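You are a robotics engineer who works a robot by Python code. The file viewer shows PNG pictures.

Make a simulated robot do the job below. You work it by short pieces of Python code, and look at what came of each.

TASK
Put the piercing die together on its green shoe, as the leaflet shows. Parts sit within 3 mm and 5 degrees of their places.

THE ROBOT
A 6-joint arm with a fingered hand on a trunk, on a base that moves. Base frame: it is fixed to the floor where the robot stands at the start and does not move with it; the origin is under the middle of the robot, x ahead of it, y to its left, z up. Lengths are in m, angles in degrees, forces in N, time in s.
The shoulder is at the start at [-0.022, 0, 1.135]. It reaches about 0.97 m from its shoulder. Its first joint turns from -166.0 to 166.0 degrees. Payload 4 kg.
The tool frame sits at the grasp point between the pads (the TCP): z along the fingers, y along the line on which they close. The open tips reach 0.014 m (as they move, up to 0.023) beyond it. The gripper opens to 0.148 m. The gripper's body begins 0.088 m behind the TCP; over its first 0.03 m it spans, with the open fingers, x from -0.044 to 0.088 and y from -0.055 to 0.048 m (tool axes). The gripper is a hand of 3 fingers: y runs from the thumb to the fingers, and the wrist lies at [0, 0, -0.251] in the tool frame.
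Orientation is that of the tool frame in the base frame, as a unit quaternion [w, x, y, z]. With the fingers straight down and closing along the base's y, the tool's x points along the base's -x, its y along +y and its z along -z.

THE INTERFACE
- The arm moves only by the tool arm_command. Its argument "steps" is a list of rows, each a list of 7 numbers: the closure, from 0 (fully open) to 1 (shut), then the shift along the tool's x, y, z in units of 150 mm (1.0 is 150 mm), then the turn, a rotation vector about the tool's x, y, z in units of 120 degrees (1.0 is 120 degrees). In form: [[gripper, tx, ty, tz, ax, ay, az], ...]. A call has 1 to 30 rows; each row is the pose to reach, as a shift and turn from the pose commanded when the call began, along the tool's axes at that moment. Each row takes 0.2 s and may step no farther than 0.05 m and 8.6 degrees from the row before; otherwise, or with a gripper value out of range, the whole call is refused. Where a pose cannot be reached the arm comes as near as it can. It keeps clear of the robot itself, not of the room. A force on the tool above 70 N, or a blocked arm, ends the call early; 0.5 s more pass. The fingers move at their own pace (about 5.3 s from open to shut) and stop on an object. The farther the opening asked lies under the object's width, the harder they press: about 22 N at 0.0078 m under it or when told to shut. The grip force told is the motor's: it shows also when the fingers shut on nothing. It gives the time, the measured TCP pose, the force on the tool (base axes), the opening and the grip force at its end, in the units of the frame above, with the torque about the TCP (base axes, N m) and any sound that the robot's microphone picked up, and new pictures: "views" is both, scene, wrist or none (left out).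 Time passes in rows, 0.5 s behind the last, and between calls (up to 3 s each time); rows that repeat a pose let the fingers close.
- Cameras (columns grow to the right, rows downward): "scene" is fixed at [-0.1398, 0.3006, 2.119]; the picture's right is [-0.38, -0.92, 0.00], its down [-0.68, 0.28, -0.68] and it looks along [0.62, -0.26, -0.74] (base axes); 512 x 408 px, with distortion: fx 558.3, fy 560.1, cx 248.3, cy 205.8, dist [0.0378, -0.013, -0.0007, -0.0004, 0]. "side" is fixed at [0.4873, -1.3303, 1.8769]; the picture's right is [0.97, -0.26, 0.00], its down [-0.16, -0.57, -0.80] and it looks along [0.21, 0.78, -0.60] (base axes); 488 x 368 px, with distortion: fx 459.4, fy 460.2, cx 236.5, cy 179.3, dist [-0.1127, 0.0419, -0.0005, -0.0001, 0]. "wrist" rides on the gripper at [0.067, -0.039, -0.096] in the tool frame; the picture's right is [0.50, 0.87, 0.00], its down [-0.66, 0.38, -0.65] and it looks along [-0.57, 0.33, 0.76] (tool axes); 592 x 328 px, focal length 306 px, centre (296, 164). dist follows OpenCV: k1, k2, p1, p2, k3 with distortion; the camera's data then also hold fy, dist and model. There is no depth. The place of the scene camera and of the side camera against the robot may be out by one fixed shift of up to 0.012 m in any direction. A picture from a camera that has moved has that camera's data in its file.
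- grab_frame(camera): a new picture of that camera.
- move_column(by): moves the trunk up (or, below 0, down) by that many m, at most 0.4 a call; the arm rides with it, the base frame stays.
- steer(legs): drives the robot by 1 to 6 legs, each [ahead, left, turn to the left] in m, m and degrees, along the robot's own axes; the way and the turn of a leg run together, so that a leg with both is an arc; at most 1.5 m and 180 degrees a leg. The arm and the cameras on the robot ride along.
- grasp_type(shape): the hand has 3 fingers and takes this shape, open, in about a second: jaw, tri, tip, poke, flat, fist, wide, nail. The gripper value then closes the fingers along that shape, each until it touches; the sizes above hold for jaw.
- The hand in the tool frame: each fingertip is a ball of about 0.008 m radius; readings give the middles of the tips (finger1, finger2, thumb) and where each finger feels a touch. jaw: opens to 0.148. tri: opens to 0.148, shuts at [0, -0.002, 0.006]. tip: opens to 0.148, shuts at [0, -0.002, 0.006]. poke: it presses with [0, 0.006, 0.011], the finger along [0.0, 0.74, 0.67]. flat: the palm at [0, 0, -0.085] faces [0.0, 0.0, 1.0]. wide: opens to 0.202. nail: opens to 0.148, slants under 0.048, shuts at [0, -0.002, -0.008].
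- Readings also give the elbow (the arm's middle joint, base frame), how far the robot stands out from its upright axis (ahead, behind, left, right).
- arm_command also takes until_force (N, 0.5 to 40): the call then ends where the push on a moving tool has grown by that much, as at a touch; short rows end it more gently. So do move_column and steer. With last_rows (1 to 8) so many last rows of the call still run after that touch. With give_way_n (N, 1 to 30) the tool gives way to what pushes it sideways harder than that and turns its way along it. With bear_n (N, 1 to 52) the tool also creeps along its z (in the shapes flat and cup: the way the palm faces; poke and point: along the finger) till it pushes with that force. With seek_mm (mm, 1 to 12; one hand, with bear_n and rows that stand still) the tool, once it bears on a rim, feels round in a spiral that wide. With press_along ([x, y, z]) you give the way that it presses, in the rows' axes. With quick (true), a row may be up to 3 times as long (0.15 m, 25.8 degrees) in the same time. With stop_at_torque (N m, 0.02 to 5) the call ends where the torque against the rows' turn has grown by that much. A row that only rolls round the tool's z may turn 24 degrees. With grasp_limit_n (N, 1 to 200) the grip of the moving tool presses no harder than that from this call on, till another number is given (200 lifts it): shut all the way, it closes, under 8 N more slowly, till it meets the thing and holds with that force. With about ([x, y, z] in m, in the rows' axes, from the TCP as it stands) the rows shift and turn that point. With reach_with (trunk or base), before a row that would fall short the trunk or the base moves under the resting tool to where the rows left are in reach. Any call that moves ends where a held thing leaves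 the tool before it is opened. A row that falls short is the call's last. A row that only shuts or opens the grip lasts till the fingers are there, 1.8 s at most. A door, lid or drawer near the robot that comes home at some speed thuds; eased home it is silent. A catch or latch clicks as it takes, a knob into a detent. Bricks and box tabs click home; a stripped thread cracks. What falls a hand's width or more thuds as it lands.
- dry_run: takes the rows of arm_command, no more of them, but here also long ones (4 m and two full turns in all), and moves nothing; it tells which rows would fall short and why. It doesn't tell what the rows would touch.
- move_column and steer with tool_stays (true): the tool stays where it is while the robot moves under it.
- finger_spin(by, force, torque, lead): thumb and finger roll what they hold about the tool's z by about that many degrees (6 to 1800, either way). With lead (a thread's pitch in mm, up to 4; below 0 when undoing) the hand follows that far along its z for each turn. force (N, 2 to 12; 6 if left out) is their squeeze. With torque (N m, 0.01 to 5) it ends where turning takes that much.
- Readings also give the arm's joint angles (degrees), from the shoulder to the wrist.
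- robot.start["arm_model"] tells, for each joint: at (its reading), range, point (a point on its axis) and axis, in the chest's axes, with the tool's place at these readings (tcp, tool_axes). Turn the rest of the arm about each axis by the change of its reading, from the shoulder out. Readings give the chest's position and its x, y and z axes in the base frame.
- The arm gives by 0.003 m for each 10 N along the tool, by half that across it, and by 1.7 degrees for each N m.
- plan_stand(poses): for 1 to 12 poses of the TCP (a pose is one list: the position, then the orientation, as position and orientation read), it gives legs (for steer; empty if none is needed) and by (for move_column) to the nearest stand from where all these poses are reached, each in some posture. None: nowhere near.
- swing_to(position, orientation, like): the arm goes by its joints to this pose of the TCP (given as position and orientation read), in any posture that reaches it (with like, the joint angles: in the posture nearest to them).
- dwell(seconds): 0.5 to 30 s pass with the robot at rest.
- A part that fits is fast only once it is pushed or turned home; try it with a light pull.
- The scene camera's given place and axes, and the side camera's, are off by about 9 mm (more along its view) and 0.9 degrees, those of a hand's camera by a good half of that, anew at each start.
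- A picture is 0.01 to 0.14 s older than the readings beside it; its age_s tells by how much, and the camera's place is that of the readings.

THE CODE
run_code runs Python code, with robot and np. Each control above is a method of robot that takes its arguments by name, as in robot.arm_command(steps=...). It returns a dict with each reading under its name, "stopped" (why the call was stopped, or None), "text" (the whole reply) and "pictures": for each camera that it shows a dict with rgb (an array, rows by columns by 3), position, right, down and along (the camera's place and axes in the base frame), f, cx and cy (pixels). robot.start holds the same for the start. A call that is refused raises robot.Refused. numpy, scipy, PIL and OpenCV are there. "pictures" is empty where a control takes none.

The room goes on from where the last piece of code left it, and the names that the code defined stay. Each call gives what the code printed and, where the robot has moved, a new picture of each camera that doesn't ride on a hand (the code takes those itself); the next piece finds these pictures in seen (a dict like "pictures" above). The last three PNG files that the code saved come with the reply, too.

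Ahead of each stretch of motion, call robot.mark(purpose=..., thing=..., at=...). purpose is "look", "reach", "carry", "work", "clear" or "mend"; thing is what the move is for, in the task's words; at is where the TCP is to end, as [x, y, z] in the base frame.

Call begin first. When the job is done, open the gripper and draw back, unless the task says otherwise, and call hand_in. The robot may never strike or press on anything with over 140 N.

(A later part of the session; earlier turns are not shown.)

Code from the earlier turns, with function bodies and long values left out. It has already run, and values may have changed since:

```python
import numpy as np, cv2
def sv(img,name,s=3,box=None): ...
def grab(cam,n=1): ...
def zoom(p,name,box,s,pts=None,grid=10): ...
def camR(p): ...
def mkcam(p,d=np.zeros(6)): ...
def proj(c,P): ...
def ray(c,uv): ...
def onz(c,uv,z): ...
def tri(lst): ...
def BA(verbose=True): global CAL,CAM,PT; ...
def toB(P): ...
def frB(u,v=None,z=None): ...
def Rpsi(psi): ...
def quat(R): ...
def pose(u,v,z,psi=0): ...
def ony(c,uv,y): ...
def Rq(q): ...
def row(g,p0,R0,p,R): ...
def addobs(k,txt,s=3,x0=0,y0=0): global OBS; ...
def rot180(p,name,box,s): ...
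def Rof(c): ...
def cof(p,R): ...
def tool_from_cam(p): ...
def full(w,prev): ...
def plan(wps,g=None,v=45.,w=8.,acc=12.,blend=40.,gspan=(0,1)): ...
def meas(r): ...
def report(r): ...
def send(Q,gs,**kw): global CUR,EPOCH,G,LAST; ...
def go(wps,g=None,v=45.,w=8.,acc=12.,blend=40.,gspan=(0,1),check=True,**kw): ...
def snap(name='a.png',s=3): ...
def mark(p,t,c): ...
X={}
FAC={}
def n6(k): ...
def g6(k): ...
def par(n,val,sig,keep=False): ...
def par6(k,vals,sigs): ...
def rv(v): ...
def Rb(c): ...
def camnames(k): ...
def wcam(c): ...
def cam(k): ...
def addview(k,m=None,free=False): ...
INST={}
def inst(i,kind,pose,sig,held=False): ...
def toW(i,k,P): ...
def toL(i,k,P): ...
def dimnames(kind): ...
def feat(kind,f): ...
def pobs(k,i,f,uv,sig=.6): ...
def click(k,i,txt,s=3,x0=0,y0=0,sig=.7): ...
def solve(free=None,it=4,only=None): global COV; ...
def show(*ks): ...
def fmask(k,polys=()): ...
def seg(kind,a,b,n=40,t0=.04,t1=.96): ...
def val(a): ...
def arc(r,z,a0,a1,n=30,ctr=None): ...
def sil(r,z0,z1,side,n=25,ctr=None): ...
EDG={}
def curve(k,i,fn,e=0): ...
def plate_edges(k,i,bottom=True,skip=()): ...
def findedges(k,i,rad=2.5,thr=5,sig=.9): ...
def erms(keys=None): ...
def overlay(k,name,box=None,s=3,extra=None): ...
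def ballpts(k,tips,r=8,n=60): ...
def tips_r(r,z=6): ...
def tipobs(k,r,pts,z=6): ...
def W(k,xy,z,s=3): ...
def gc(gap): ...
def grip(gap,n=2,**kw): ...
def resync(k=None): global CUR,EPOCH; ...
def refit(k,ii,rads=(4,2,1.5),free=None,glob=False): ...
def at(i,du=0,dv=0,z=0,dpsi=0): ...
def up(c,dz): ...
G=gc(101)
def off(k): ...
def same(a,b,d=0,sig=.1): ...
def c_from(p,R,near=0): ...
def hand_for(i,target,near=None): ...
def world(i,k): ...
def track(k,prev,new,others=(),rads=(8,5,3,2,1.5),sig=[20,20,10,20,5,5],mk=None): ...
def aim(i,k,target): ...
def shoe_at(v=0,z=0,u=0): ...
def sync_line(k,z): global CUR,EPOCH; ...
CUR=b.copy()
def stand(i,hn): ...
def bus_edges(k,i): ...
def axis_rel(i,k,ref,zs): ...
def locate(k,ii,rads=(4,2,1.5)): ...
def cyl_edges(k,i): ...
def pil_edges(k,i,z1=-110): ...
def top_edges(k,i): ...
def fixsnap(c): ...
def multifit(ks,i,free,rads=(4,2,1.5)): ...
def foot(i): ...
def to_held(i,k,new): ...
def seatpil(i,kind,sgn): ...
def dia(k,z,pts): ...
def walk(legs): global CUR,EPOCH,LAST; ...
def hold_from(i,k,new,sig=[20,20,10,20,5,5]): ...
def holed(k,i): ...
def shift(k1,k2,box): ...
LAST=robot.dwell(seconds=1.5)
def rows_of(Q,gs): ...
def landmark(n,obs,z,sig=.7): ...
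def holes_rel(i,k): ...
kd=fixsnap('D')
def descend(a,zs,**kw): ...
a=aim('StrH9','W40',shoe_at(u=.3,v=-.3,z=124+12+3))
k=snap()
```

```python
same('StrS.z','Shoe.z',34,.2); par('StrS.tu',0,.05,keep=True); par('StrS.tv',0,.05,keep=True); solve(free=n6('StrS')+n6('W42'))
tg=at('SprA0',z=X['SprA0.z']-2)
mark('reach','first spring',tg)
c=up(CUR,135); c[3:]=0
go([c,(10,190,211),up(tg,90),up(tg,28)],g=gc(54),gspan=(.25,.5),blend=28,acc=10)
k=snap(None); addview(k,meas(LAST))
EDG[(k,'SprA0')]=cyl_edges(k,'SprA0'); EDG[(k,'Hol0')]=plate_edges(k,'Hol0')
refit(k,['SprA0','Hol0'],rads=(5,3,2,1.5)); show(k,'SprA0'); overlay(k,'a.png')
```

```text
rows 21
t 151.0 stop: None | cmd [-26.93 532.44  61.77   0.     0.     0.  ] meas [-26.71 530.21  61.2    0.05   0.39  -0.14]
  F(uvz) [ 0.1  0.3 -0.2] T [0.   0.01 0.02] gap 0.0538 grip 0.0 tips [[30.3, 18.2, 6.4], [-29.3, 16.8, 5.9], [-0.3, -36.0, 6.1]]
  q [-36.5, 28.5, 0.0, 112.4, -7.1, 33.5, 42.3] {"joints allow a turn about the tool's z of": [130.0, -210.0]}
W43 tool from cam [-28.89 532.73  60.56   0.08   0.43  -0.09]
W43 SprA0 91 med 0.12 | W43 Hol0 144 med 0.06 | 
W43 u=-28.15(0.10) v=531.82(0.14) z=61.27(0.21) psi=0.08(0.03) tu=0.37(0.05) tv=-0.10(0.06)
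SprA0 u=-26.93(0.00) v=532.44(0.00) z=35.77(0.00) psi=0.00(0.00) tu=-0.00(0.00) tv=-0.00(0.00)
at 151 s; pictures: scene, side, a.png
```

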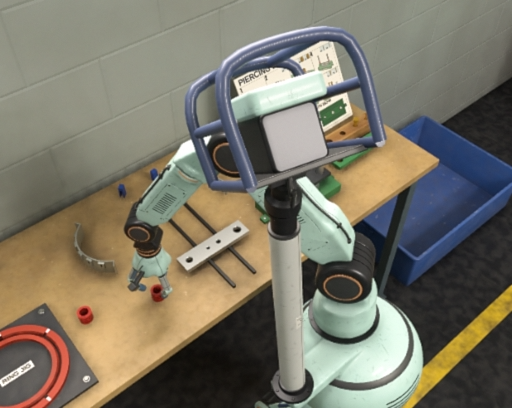

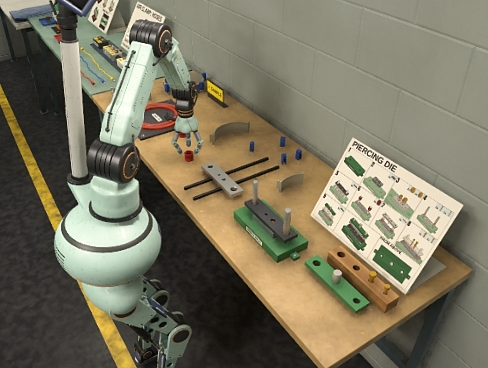

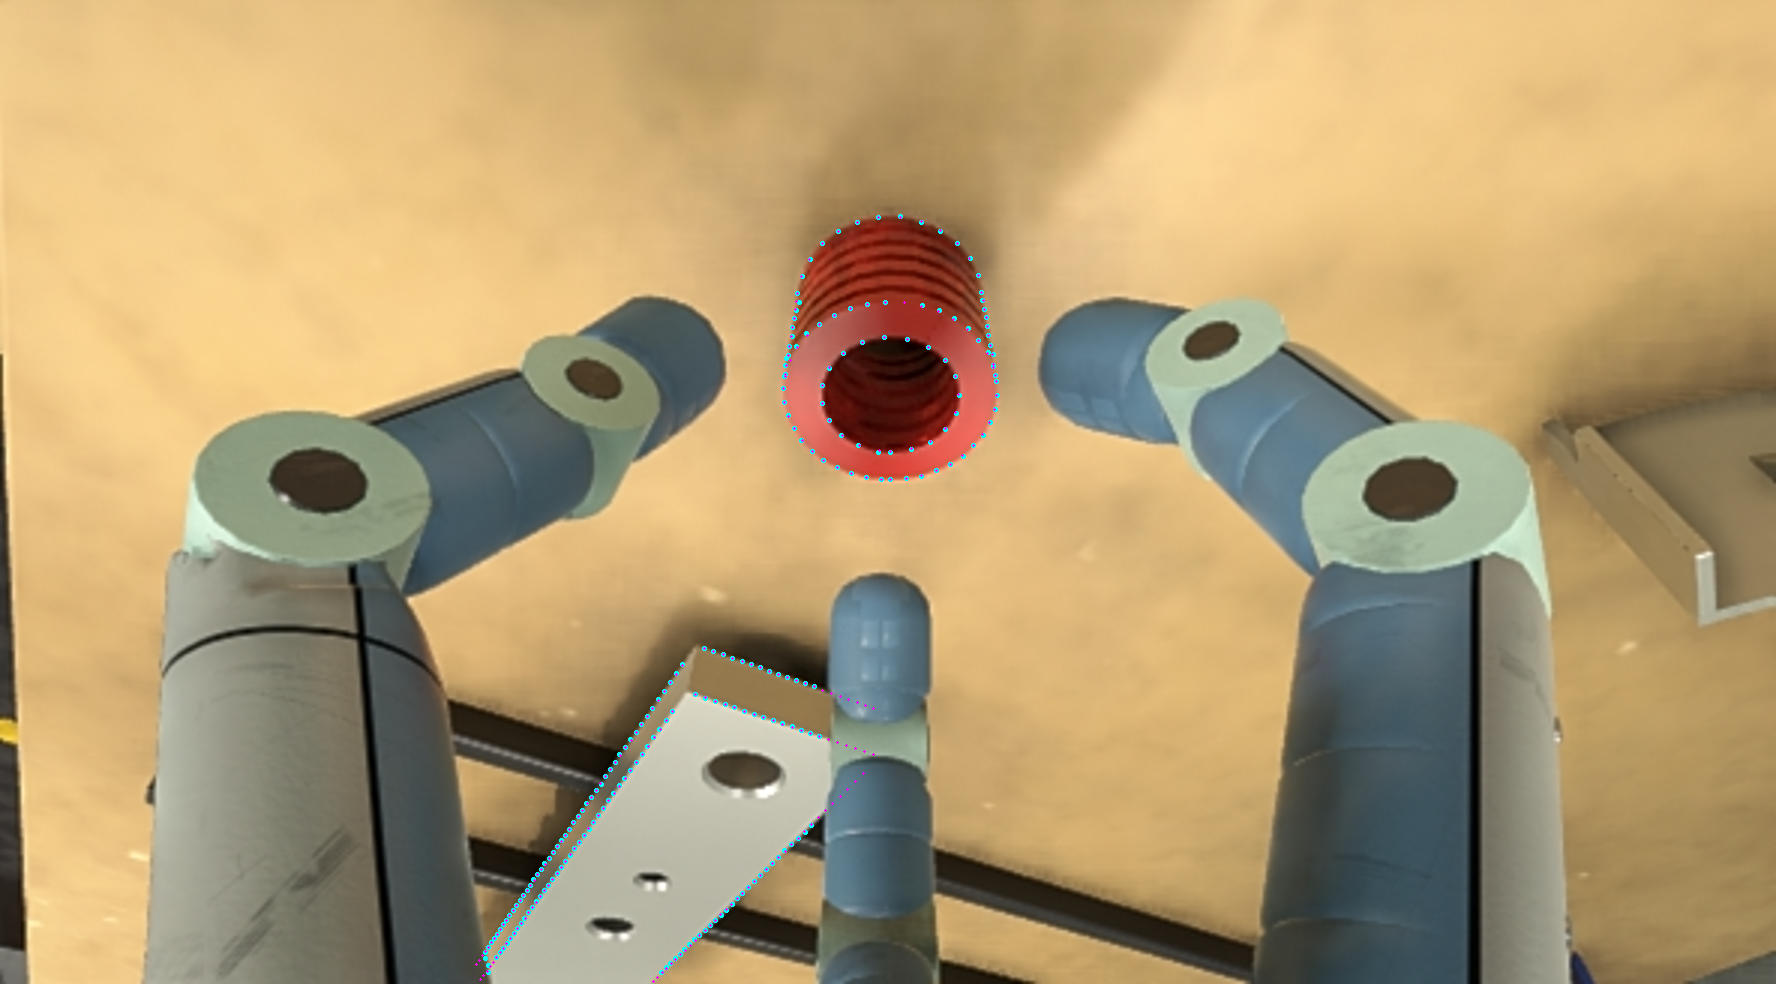

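```python
tg=at('SprA0',z=X['SprA0.z']-2)-off('W43')*.7; print(tg)
go([up(tg,18),tg],v=12,acc=4,blend=6,g=gc(46))
r=grip(0,n=1,grasp_limit_n=10)
if r['grasp_force']>7 and r['finger_gap']>.028:
    tg=shoe_at(v=-X['g.p']); tg[2]=205; tg[0]+=.7; tg[4]=-.3
    mark('carry','first spring',up(tg,-102))
    r=go([up(CUR,85),(-10,210,228),up(tg,23),tg],acc=9,blend=35)
k=snap(None); addview(k,meas(LAST))
inst('SprAH','spr',[0,0,-2,0,0,0],[1.5,1.5,1.5,.01,3,3],held=True); EDG[(k,'SprAH')]=cyl_edges(k,'SprAH')
for i in ['Shoe','StrS','Top0']: EDG[(k,i)]=plate_edges(k,i)
refit(k,['SprAH','Shoe','StrS','Top0'],rads=(5,3,2,1.5),free=n6('SprAH'))
show(k,'SprAH'); print(axis_rel('SprAH',k,'Shoe',[0,-31.5])); overlay(k,'a.png')
```

```text
[-26.0721 532.8738  34.1181  -0.054    0.       0.    ]
rows 5
t 152.5 stop: None | cmd [-26.07 532.87  34.12  -0.05   0.     0.  ] meas [-24.78 533.07  33.1    0.05   0.39  -0.14]
  F(uvz) [ 0.2  0.3 -0.4] T [-0.01 -0.01 -0.02] gap 0.0476 grip 0.0 tips [[26.3, 14.9, 6.3], [-27.4, 16.3, 6.0], [-0.5, -32.0, 5.7]]
  q [-36.3, 32.1, 0.0, 112.0, -7.7, 30.2, 42.8] {"joints allow a turn about the tool's z of": [130.0, -210.0]}
t 153.8 stop: None | cmd [-26.07 532.87  34.12  -0.05   0.     0.  ] meas [-24.87 533.1   33.1    0.05   0.39  -0.14]
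  F(uvz) [ 0.5 -0.7 -0.1] T [ 0.01 -0.    0.02] gap 0.0334 grip 6.6 tips [[20.1, 11.5, 5.1], [-18.8, 11.8, 5.1], [-0.3, -24.1, 4.5]]
  q [-36.3, 32.1, 0.0, 112.0, -7.7, 30.2, 42.8] {'mean force': [-0.02, 0.02, 0.06], 'touch': [[0.015, 0.0088, 0.0048], [-0.0141, 0.0093, 0.0058], [0.0, -0.0174, 0.0046]], "joints allow a turn about the tool's z of": [130.0, -210.0]}
W44 tool from cam [-26.49 534.18  32.99   0.06   0.39  -0.07]
W44 SprAH 40 med 0.24 | W44 Shoe 0 med 0.00 | W44 StrS 0 med 0.00 | W44 Top0 0 med 0.00 | 
W44 u=-25.96(0.34) v=533.11(0.36) z=33.62(0.44) psi=0.02(0.06) tu=0.37(0.06) tv=-0.09(0.06)
SprAH u=-0.35(0.24) v=-0.65(0.35) z=-1.10(0.57) psi=-0.00(0.01) tu=-3.13(0.45) tv=-0.44(0.52)
[[-18.351  529.2038  -2.9565]
 [-18.0656 527.6889 -34.4187]]
at 154 s; pictures: scene, side, a.png
```

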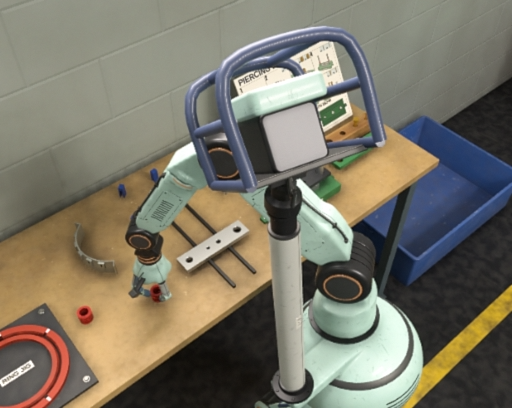

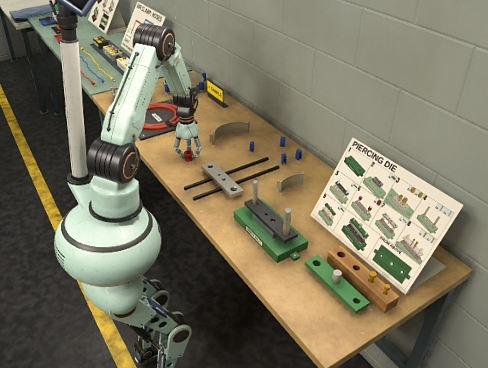

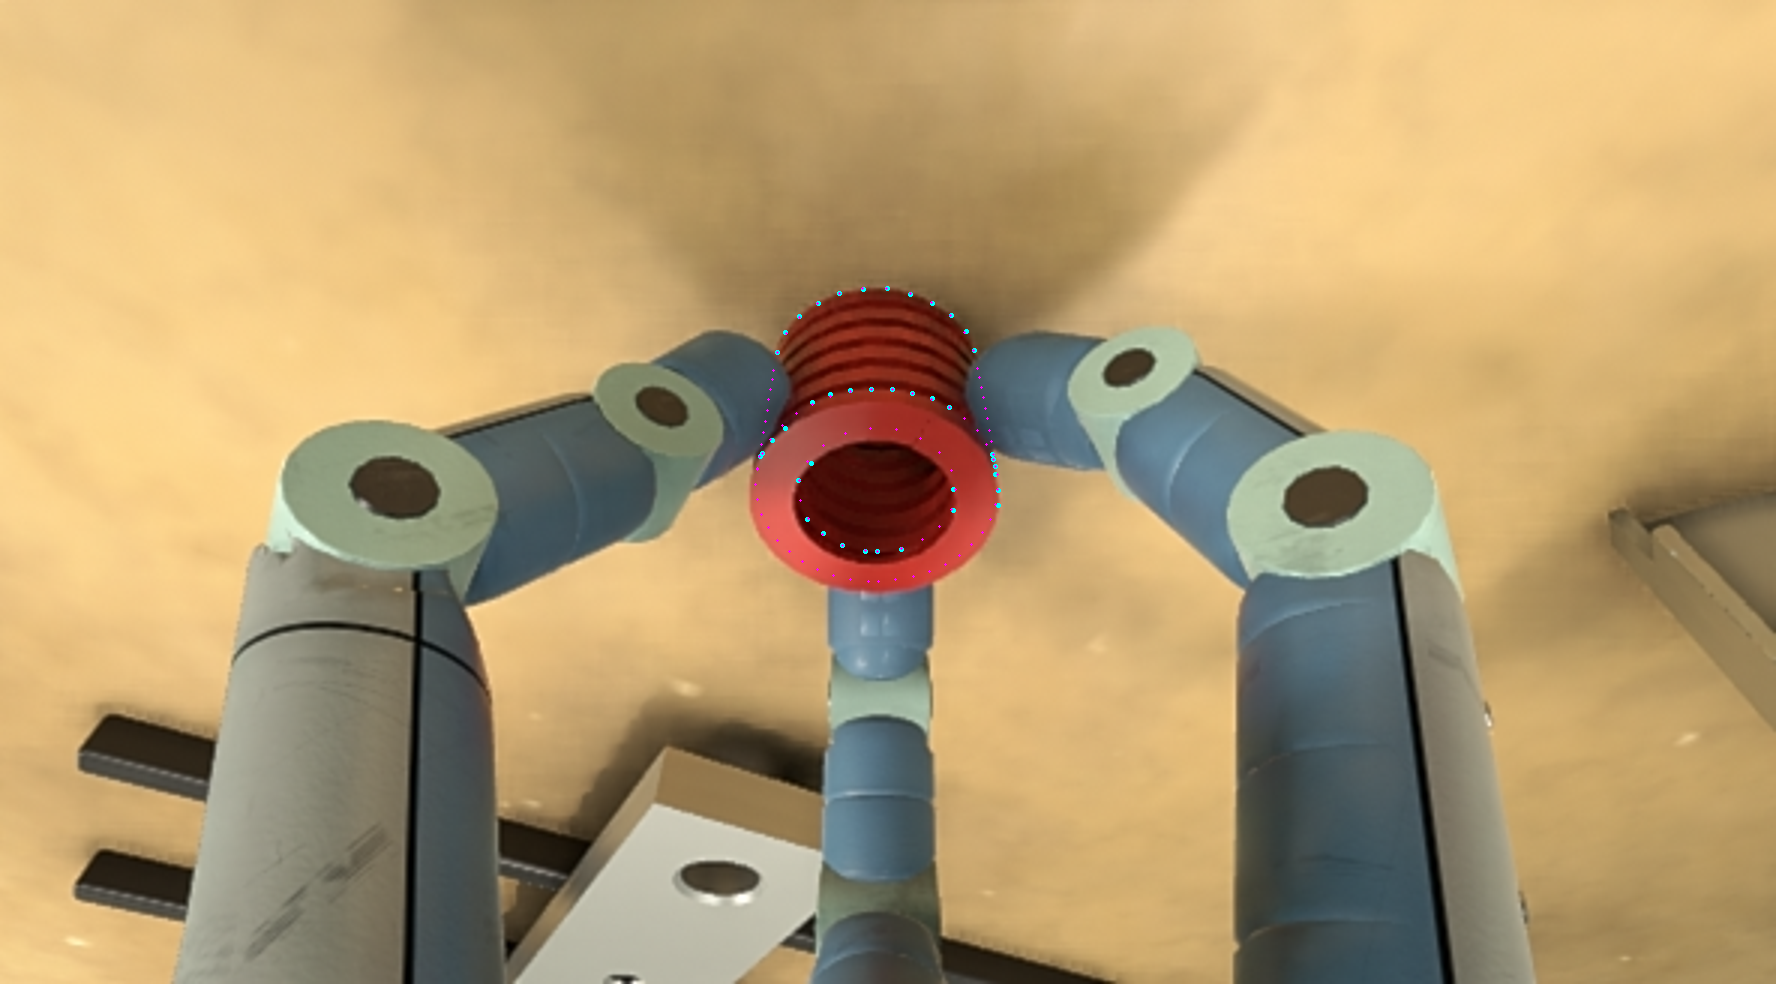

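```python
for i in ['SprAH','Shoe','StrS','Top0']: FAC.pop('ed:W44:'+i); EDG.pop(('W44',i))
tg=shoe_at(v=-X['g.p']); tg[2]=201; tg[0]+=.4; tg[4]=-.3
mark('carry','first spring',up(tg,-102))
r=go([up(CUR,85),(-10,210,224),up(tg,23),tg],acc=9,blend=35)
k=snap(None); addview(k,meas(LAST))
inst('SprAH','spr',[-.5,-.5,2.3,0,0,0],[1.5,1.5,1.5,.01,3,3],held=True); EDG[(k,'SprAH')]=cyl_edges(k,'SprAH')
for i in ['Shoe','StrS','Top0']: EDG[(k,i)]=plate_edges(k,i)
refit(k,['SprAH','Shoe','StrS','Top0'],rads=(3,2,1.5),free=n6('SprAH'))
show(k,'SprAH'); print(axis_rel('SprAH',k,'Shoe',[0,-31.5])); overlay(k,'a.png')
```

```text
rows 21
t 158.4 stop: None | cmd [ -7.93 -81.74 201.    -0.03  -0.3    0.  ] meas [ -6.85 -81.31 196.9    0.05  -0.07   0.09]
  F(uvz) [-0.5  1.1 -0.6] T [0.   0.01 0.01] gap 0.0333 grip 9.4 tips [[19.6, 11.8, 4.7], [-18.8, 11.8, 5.1], [-0.3, -24.1, 4.5]]
  q [42.2, 22.6, 0.0, 94.9, 5.5, 57.4, -44.9] {'touch': [[0.015, 0.0092, 0.0048], [-0.0135, 0.0087, 0.0057], [0.0003, -0.018, 0.0048]], "joints allow a turn about the tool's z of": [210.0, -120.0]}
W45 tool from cam [ -6.64 -80.96 197.33   0.06  -0.02   0.15]
W45 SprAH 69 med 0.16 | W45 Shoe 41 med 0.25 | W45 StrS 39 med 0.17 | W45 Top0 116 med 0.13 | 
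W45 u=-7.16(0.18) v=-81.34(0.23) z=196.80(0.37) psi=0.12(0.04) tu=-0.08(0.05) tv=0.09(0.06)
SprAH u=-1.23(0.15) v=0.05(0.24) z=3.45(0.34) psi=-0.00(0.01) tu=-0.52(0.39) tv=-0.27(0.45)
[[ -0.0309 -84.5402 164.7623]
 [  0.0627 -84.8691 133.2642]]
at 158 s; pictures: scene, side, a.png
```

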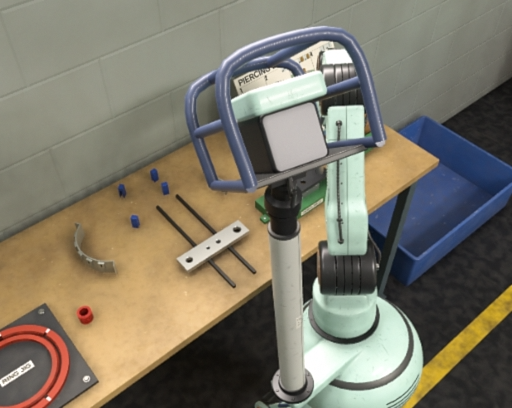

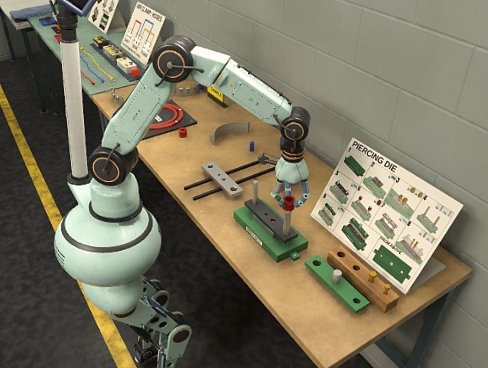

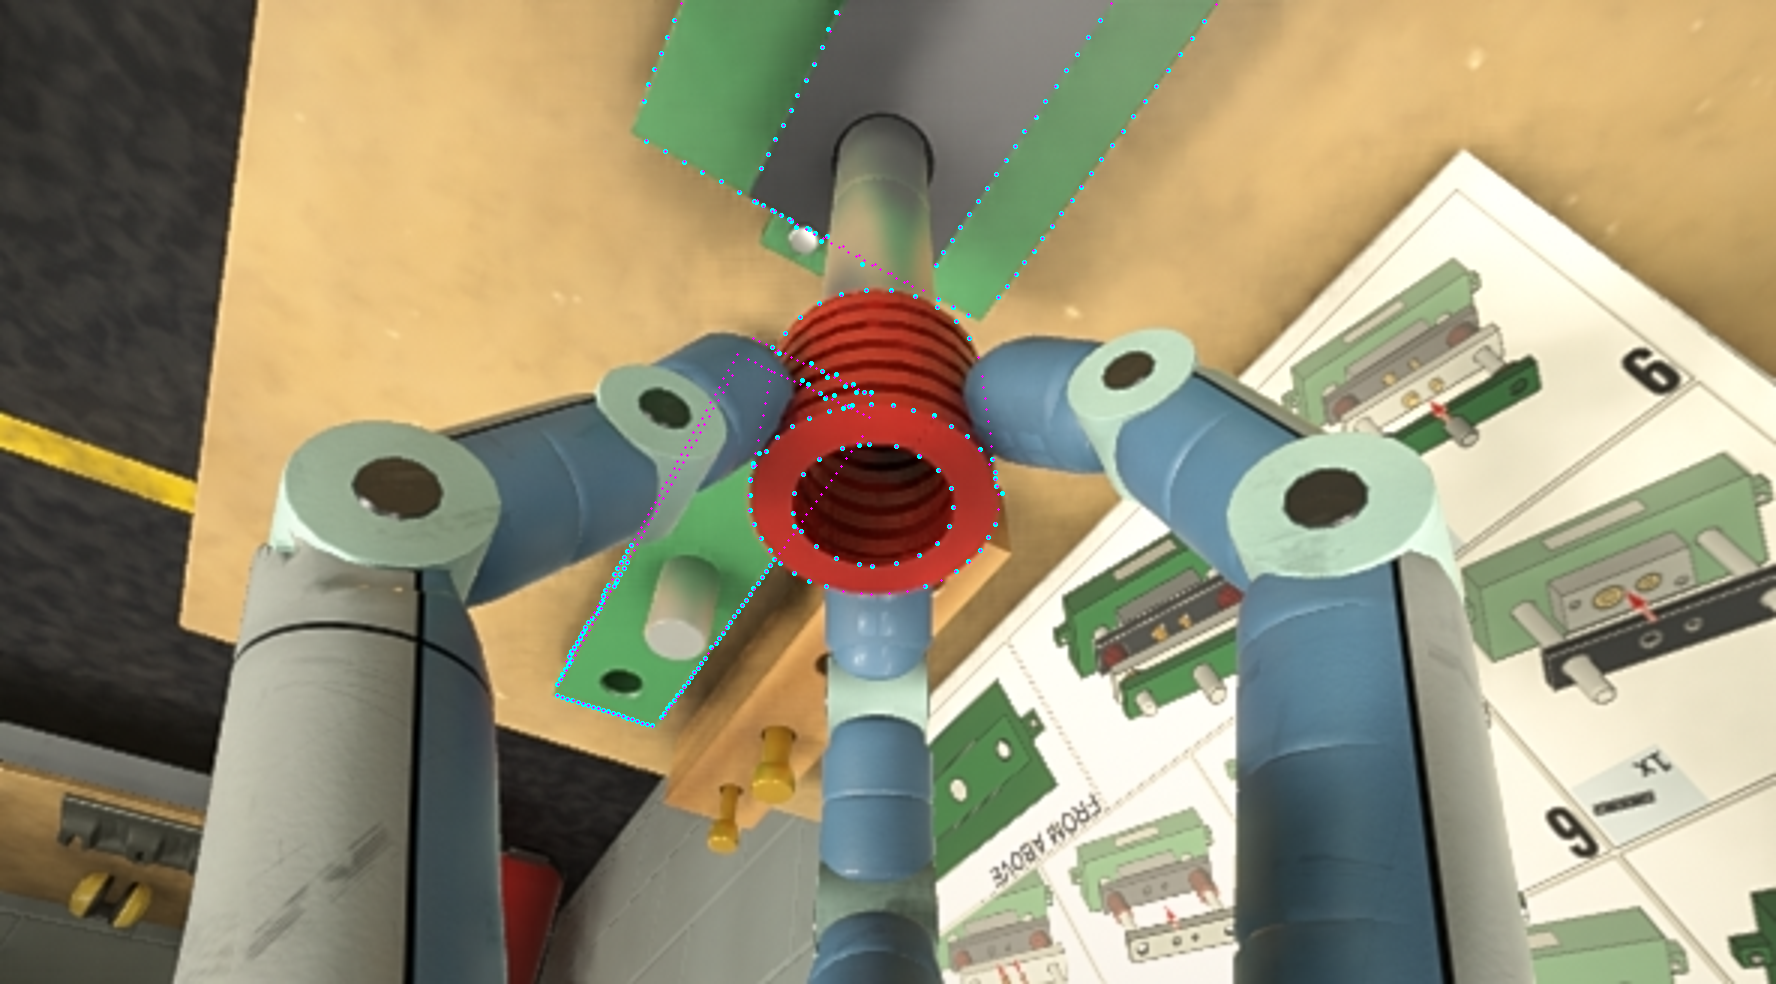

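```python
print(LAST['trunk travel left (down, up)'],LAST['chest position'])
a=up(CUR,-6.5); a[0]+=.2; a[1]-=.2; a[4]+=.3
r=descend(a,[(a[2]-12,2.4),(a[2]-88,9),(a[2]-97,2.3)],until_force=4)
k=snap(); addview(k,meas(LAST),free=True); locate(k,['Shoe','StrS','Top0']); print(axis_rel('SprAH',k,'Shoe',[0,-31.5]))
```

```text
[-0.283, 0.034] [0.4013, -0.1635, 1.1379]
rows 20
!! STOPPED: CUR needs a resync
t 164.3 stop: stopped in row 20: the force on the tool changed by as much as was asked; the commanded pose now lies on the row's line, as far along as the tool got | cmd [ -7.73 -81.94  97.5   -0.03   0.     0.  ] meas [ -7.77 -82.6   97.6    0.21   0.32  -0.05]
  F(uvz) [0.4 0.6 1. ] T [0.02 0.04 0.  ] gap 0.0336 grip 10.2 tips [[20.4, 11.4, 5.1], [-19.7, 11.5, 5.7], [-0.3, -24.1, 4.5]]
  q [41.5, 30.8, 0.0, 99.8, 7.1, 44.5, -46.4] {'touch': [[0.0155, 0.0091, 0.0049], [-0.0149, 0.0097, 0.0056], [-0.0007, -0.0178, 0.0054]], "joints allow a turn about the tool's z of": [210.0, -120.0], 'stopped in row 20': "the force on the tool changed by as much as was asked; the commanded pose now lies on the row's line, as far along as the tool got"}
W46 tool from cam [ -8.55 -79.42  98.08   0.08   0.33  -0.09]
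W46 Shoe 36 med 0.21 | W46 StrS 29 med 0.09 | W46 Top0 172 med 0.10 | 
W46 u=-8.14(0.10) v=-80.89(0.25) z=97.98(0.20) psi=0.14(0.03) tu=0.31(0.04) tv=-0.09(0.06)
[[ -1.0329 -84.1141  65.9378]
 [ -0.8394 -84.2316  34.4386]]
at 164 s; pictures: scene, side, a.png
```

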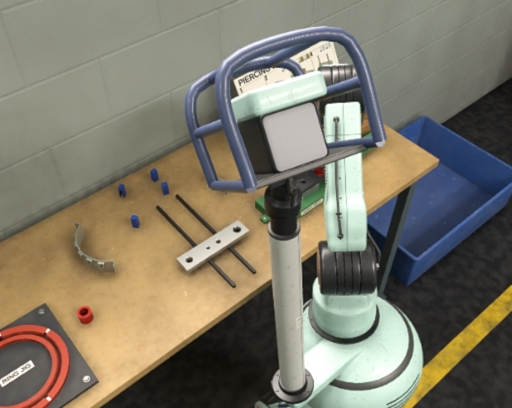

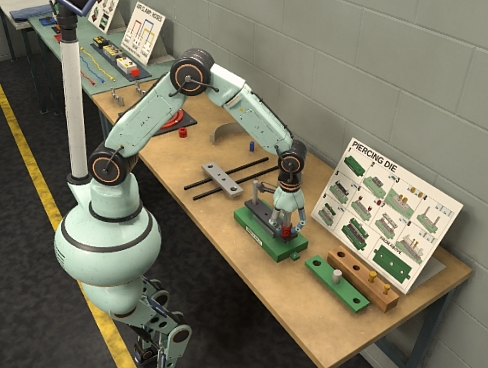

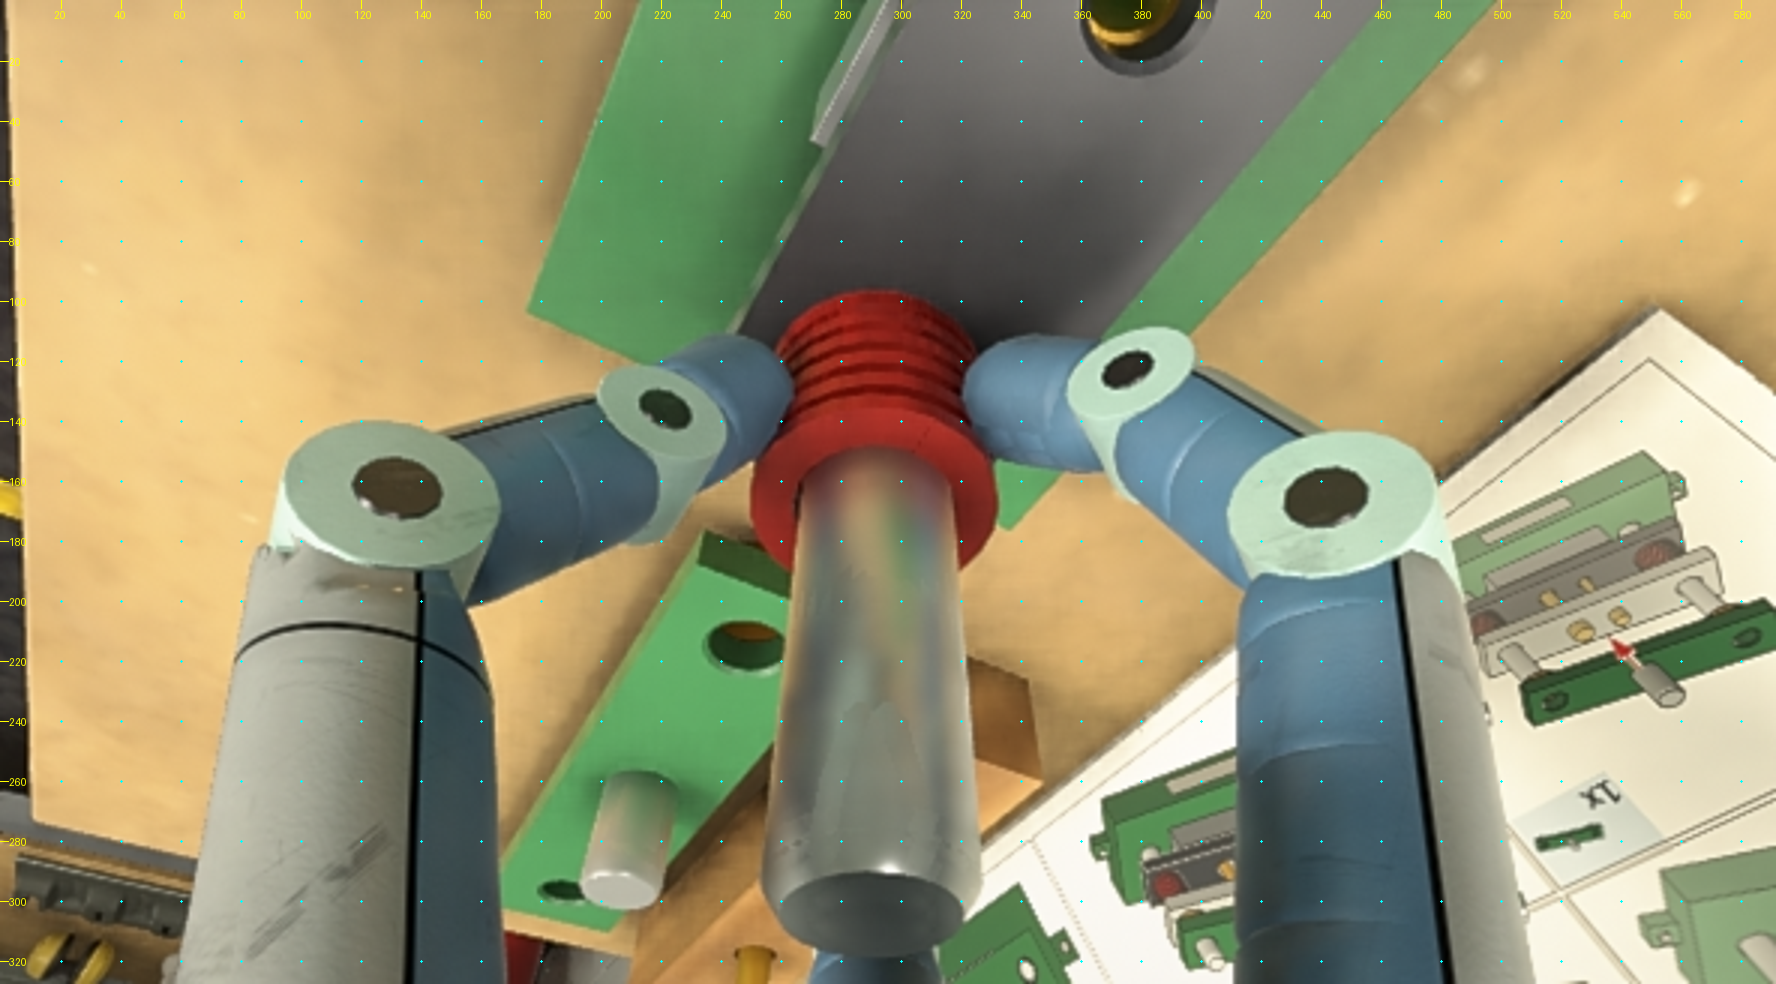

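```python
sync_line('W46',98.2)
mark('clear','first spring',up(CUR,110))
grip(52,n=1)
tg=at('SprB0',z=X['SprB0.z']-2)
mark('reach','second spring',tg)
go([up(CUR,117),(5,200,215),up(tg,90),up(tg,28)],blend=30,acc=10)
k=snap(None); addview(k,meas(LAST))
EDG[(k,'SprB0')]=cyl_edges(k,'SprB0')
refit(k,['SprB0'],rads=(5,3,2,1.5),free=n6('SprB0')); show(k,'SprB0'); overlay(k,'a.png')
```

```text
t 165.6 stop: None | cmd [ -7.73 -81.94  98.2   -0.03   0.     0.  ] meas [ -7.87 -82.57  97.4    0.21   0.3   -0.21]
  F(uvz) [-0.4  0.1  0.4] T [ 0.01  0.02 -0.02] gap 0.0523 grip 0.0 tips [[29.9, 17.4, 5.9], [-29.1, 16.7, 5.4], [-0.1, -34.7, 4.5]]
  q [41.6, 30.8, 0.0, 99.8, 7.2, 44.4, -46.5] {'mean force': [-0.17, -0.08, 0.41], "joints allow a turn about the tool's z of": [210.0, -120.0]}
rows 26
t 171.2 stop: None | cmd [ 37.72 712.13  61.76  -0.     0.     0.  ] meas [ 37.9  712.87  61.2    0.21   0.32  -0.05]
  F(uvz) [ 0.4 -0.2  0.6] T [0.01 0.01 0.  ] gap 0.0503 grip 0.0 tips [[29.9, 17.4, 5.9], [-29.1, 16.7, 5.4], [-0.1, -34.1, 6.4]]
  q [-46.3, 49.6, 0.0, 69.7, -6.0, 55.6, 49.6] {"joints allow a turn about the tool's z of": [120.0, -220.0]}
W47 tool from cam [ 38.07 714.6   62.64   0.09   0.38  -0.12]
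W47 SprB0 90 med 0.26 | 
W47 u=38.47(0.16) v=713.76(0.20) z=62.85(0.34) psi=0.12(0.06) tu=0.33(0.06) tv=-0.08(0.06)
SprB0 u=37.73(0.13) v=712.12(0.07) z=35.70(0.17) psi=0.00(0.01) tu=0.00(0.03) tv=0.00(0.03)
at 171 s; pictures: scene, side, a.png
```

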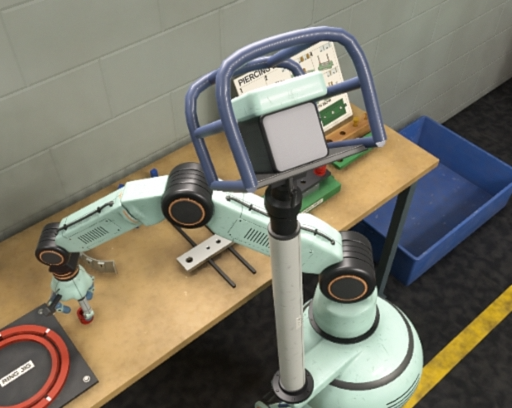

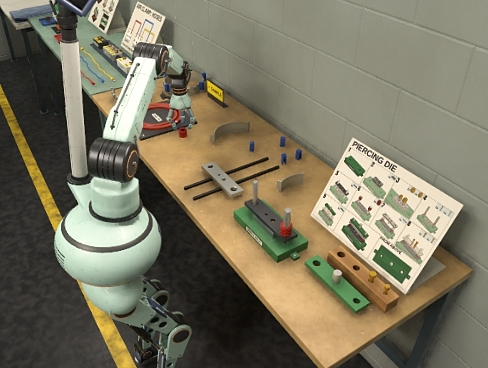

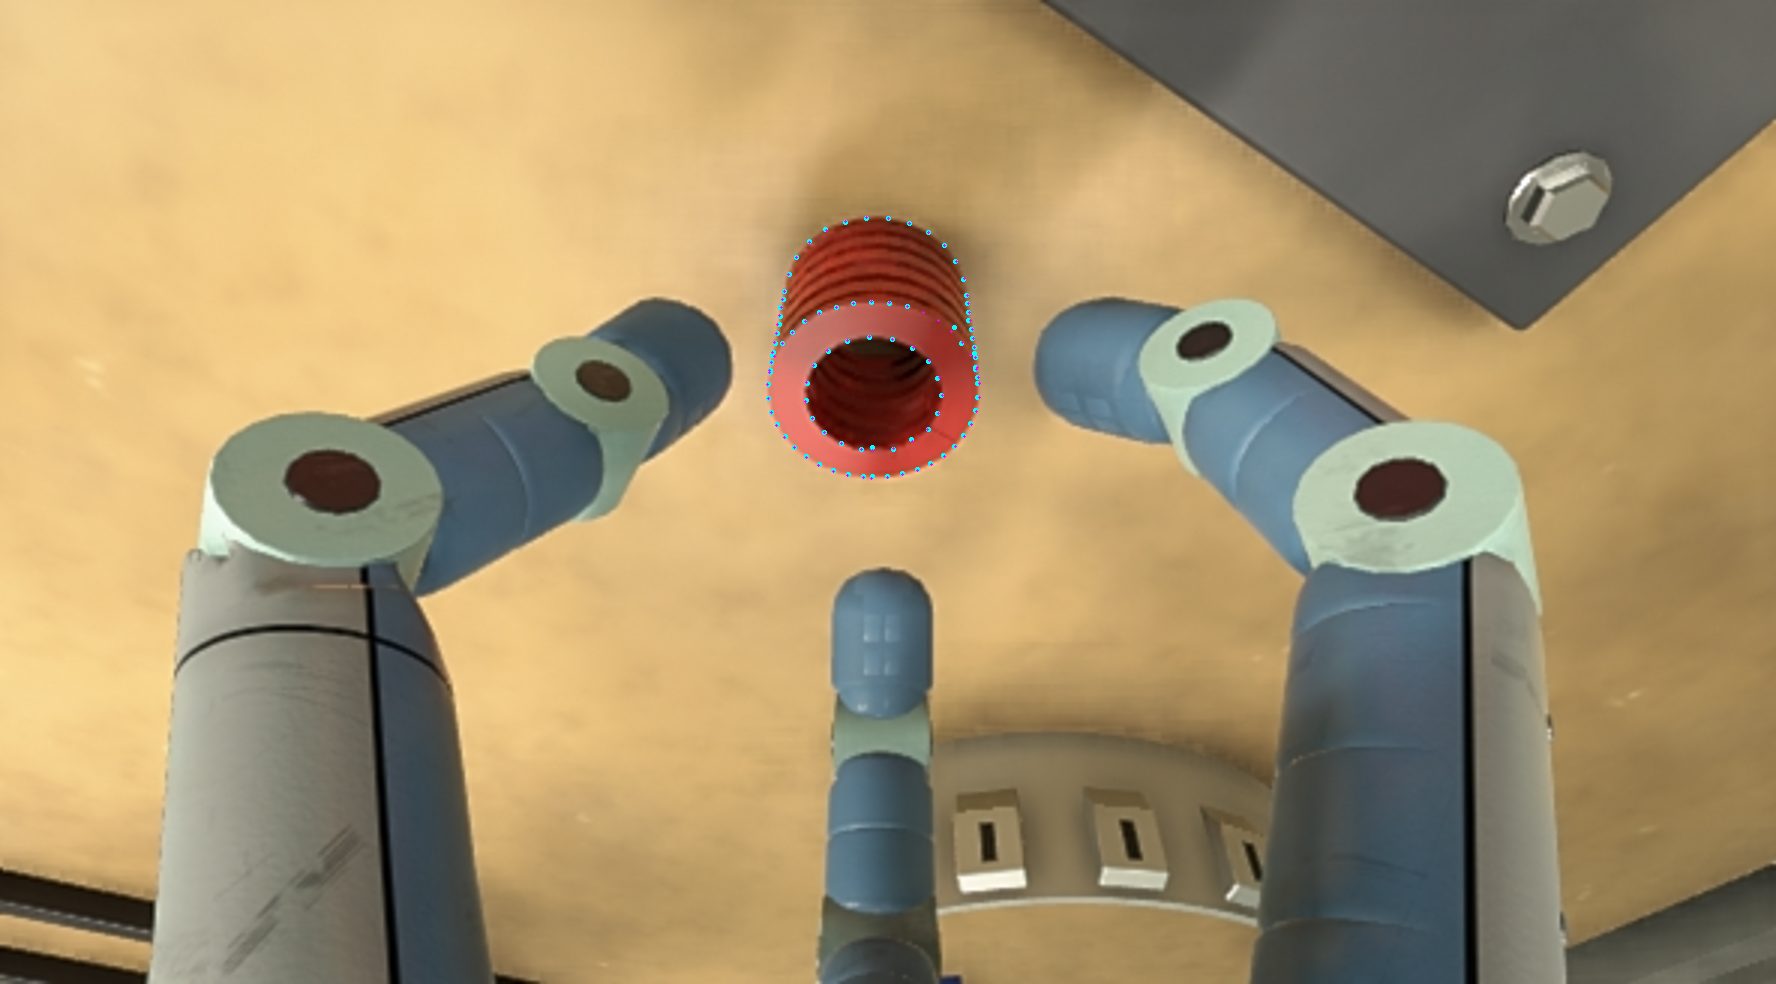

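```python
tg=at('SprB0',z=X['SprB0.z']-2)-off('W47')*.8; print(tg)
go([up(tg,18),tg],v=12,acc=4,blend=6,g=gc(46))
r=grip(0,n=2,grasp_limit_n=10)
if r['grasp_force']>5 and r['finger_gap']>.028:
    tg=shoe_at(v=X['g.p']); tg[2]=202; tg[1]-=.8; tg[4]=-.2
    mark('carry','second spring',up(tg,-103))
    r=go([up(CUR,85),(0,240,226),up(tg,23),tg],acc=9,blend=35)
k=snap(None); addview(k,meas(LAST))
inst('SprBH','spr',[-.3,0,2.5,0,0,0],[1.5,1.5,1.5,.01,3,3],held=True); EDG[(k,'SprBH')]=cyl_edges(k,'SprBH')
for i in ['Shoe','StrS']: EDG[(k,i)]=plate_edges(k,i)
refit(k,['SprBH','Shoe','StrS'],rads=(4,3,2,1.5),free=n6('SprBH'))
show(k,'SprBH'); print(axis_rel('SprBH',k,'Shoe',[0,-31.5])); overlay(k,'a.png')
```

```text
[ 37.1365 710.8174  32.8268  -0.0934   0.       0.    ]
rows 5
t 172.5 stop: None | cmd [ 37.14 710.82  32.83  -0.09   0.     0.  ] meas [ 37.2  711.31  35.2    0.21   0.32  -0.05]
  F(uvz) [-0.7 -0.2 -0.2] T [-0.01 -0.04 -0.03] gap 0.0452 grip 0.0 tips [[27.2, 14.7, 5.6], [-27.6, 16.0, 5.4], [-0.6, -30.9, 5.7]]
  q [-46.1, 51.7, 0.0, 70.7, -6.3, 52.6, 49.7] {"joints allow a turn about the tool's z of": [120.0, -220.0]}
t 173.9 stop: None | cmd [ 37.14 710.82  32.83  -0.09   0.     0.  ] meas [ 37.3  711.28  35.2    0.21   0.32  -0.05]
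  F(uvz) [-0.  -0.1  0.1] T [ 0.05 -0.01  0.01] gap 0.0295 grip 10.2 tips [[20.3, 11.5, 5.4], [-20.0, 11.5, 5.5], [-0.2, -21.6, 6.2]]
  q [-46.1, 51.7, 0.0, 70.7, -6.2, 52.6, 49.7] {'mean force': [0.1, -0.05, 0.1], 'touch': [[0.0159, 0.0089, 0.0062], [-0.0143, 0.0086, 0.006], [0.0012, -0.0169, 0.0062]], "joints allow a turn about the tool's z of": [120.0, -220.0]}
rows 21
t 178.6 stop: None | cmd [ -8.22  87.45 202.    -0.03  -0.2    0.  ] meas [ -6.89  87.66 202.9    0.05   0.04  -0.25]
  F(uvz) [-0.7  0.5 -0.5] T [-0.02  0.01 -0.01] gap 0.0301 grip 10.1 tips [[20.7, 10.9, 5.7], [-18.6, 10.9, 5.2], [-0.2, -21.6, 6.2]]
  q [24.5, 8.8, 0.0, 113.8, 3.9, 50.8, -26.7] {'touch': [[0.0173, 0.0083, 0.0056], [-0.0158, 0.0086, 0.0049], [0.0015, -0.0171, 0.0062]], "joints allow a turn about the tool's z of": [200.0, -140.0]}
W48 tool from cam [ -8.92  88.97 202.57   0.11   0.02  -0.13]
W48 SprBH 64 med 0.16 | W48 Shoe 92 med 0.28 | W48 StrS 111 med 0.15 | 
W48 u=-8.01(0.17) v=87.92(0.15) z=201.98(0.27) psi=0.08(0.05) tu=0.05(0.05) tv=-0.17(0.05)
SprBH u=0.65(0.16) v=0.42(0.24) z=0.97(0.35) psi=0.00(0.01) tu=-0.62(0.39) tv=0.21(0.48)
[[  0.8972  85.085  167.4683]
 [  0.8665  84.7738 135.9699]]
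at 179 s; pictures: scene, side, a.png
```

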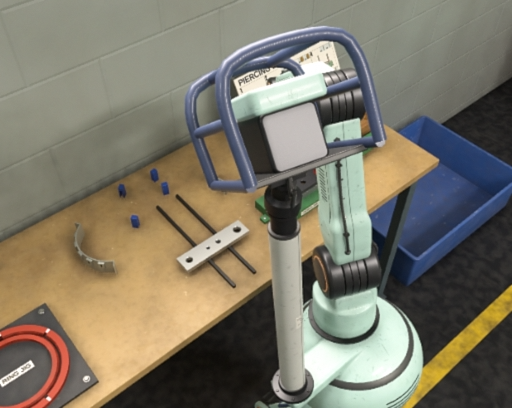

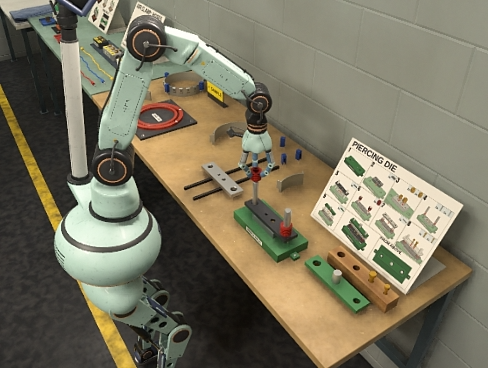

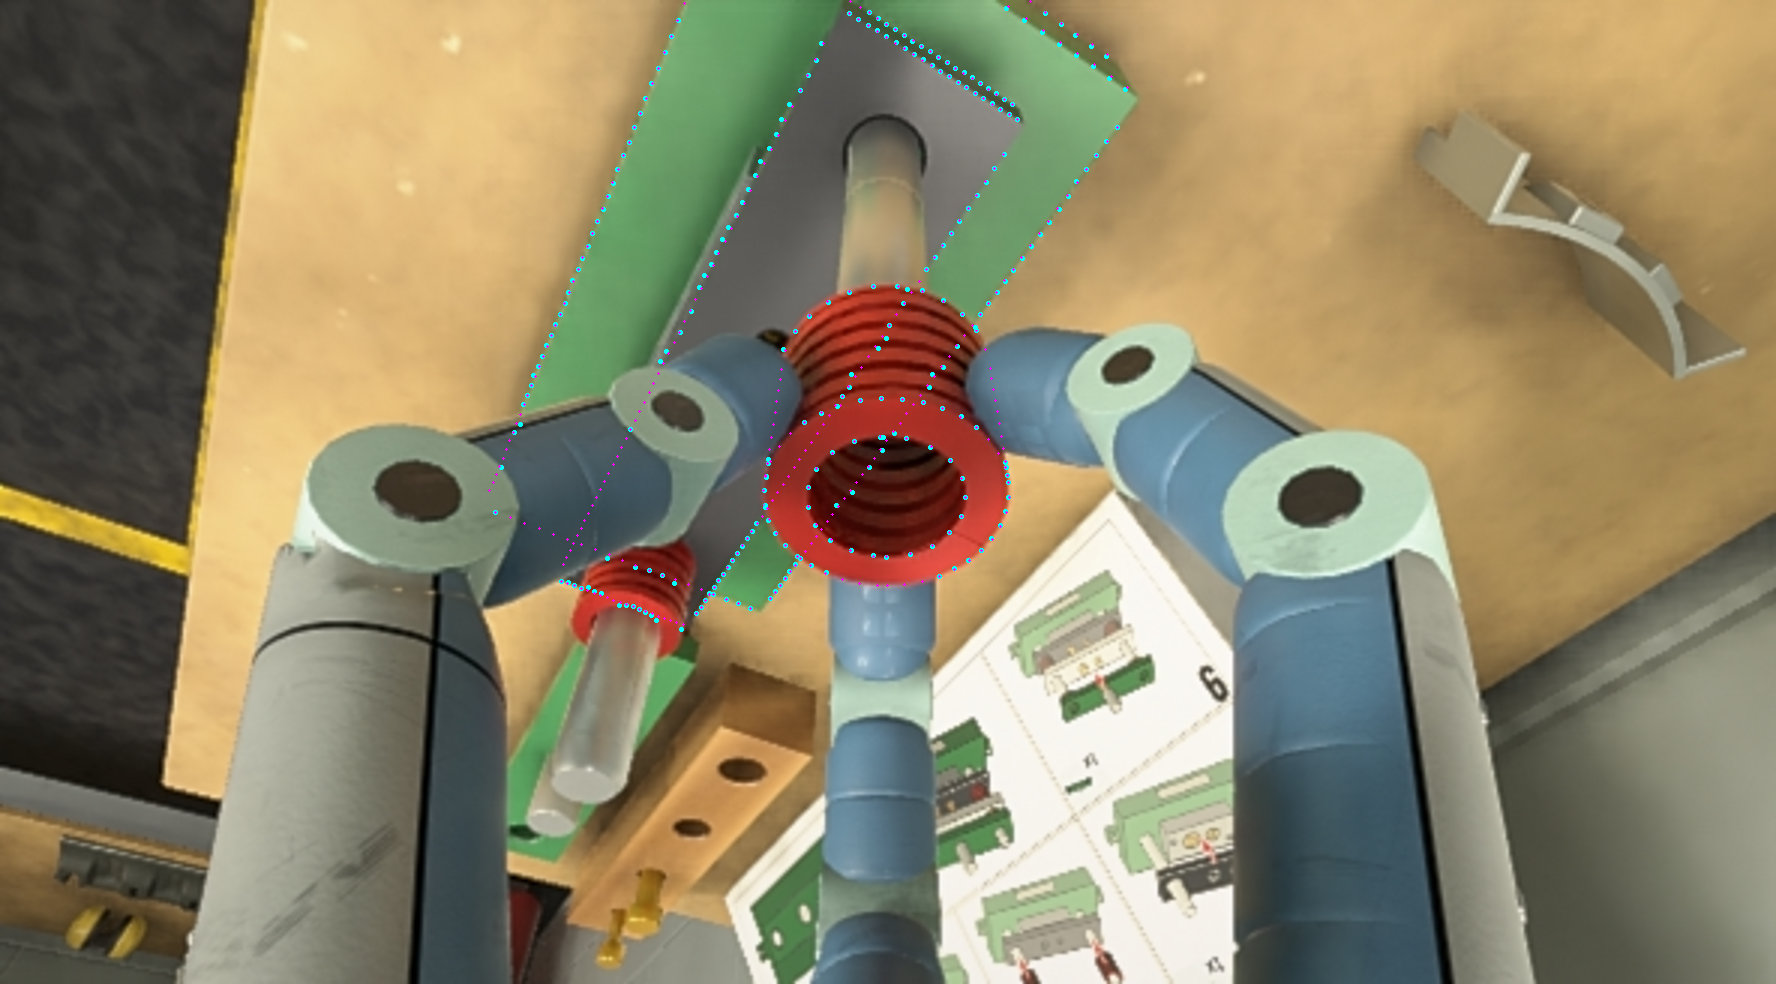

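```python
a=up(CUR,-8.5); a[0]-=.8; a[1]-=.1; a[4]+=.2
r=descend(a,[(a[2]-10,3.4),(a[2]-86,9),(a[2]-95.5,2.3)],until_force=4)
k=snap(); addview(k,meas(LAST),free=True); locate(k,['Shoe','StrS']); print(axis_rel('SprBH',k,'Shoe',[0,-31.5]))
```

```text
rows 19
!! STOPPED: CUR needs a resync
t 184.4 stop: stopped in row 19: the force on the tool changed by as much as was asked; the commanded pose now lies on the row's line, as far along as the tool got | cmd [-9.02 87.35 98.   -0.03  0.    0.  ] meas [-10.2   88.79 102.1    0.05   0.04  -0.25]
  F(uvz) [ 0.  -0.9  0.5] T [ 0.01 -0.03  0.  ] gap 0.0303 grip 9.7 tips [[20.4, 12.1, 5.6], [-19.5, 10.3, 5.2], [-0.2, -21.6, 6.2]]
  q [23.9, 19.1, 0.0, 119.1, 5.1, 35.2, -27.9] {'touch': [[0.016, 0.0077, 0.0059], [-0.015, 0.0078, 0.0057], [0.0008, -0.0168, 0.0067]], "joints allow a turn about the tool's z of": [200.0, -140.0], 'stopped in row 19': "the force on the tool changed by as much as was asked; the commanded pose now lies on the row's line, as far along as the tool got"}
W49 tool from cam [-9.59 88.22 99.48  0.06  0.01 -0.27]
W49 Shoe 88 med 0.36 | W49 StrS 115 med 0.18 | 
W49 u=-9.49(0.10) v=87.84(0.11) z=100.71(0.22) psi=0.07(0.04) tu=0.06(0.05) tv=-0.26(0.06)
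[[-0.607  85.0048 66.1993]
 [-0.5875 84.6977 34.7008]]
at 184 s; pictures: scene, side, a.png
```

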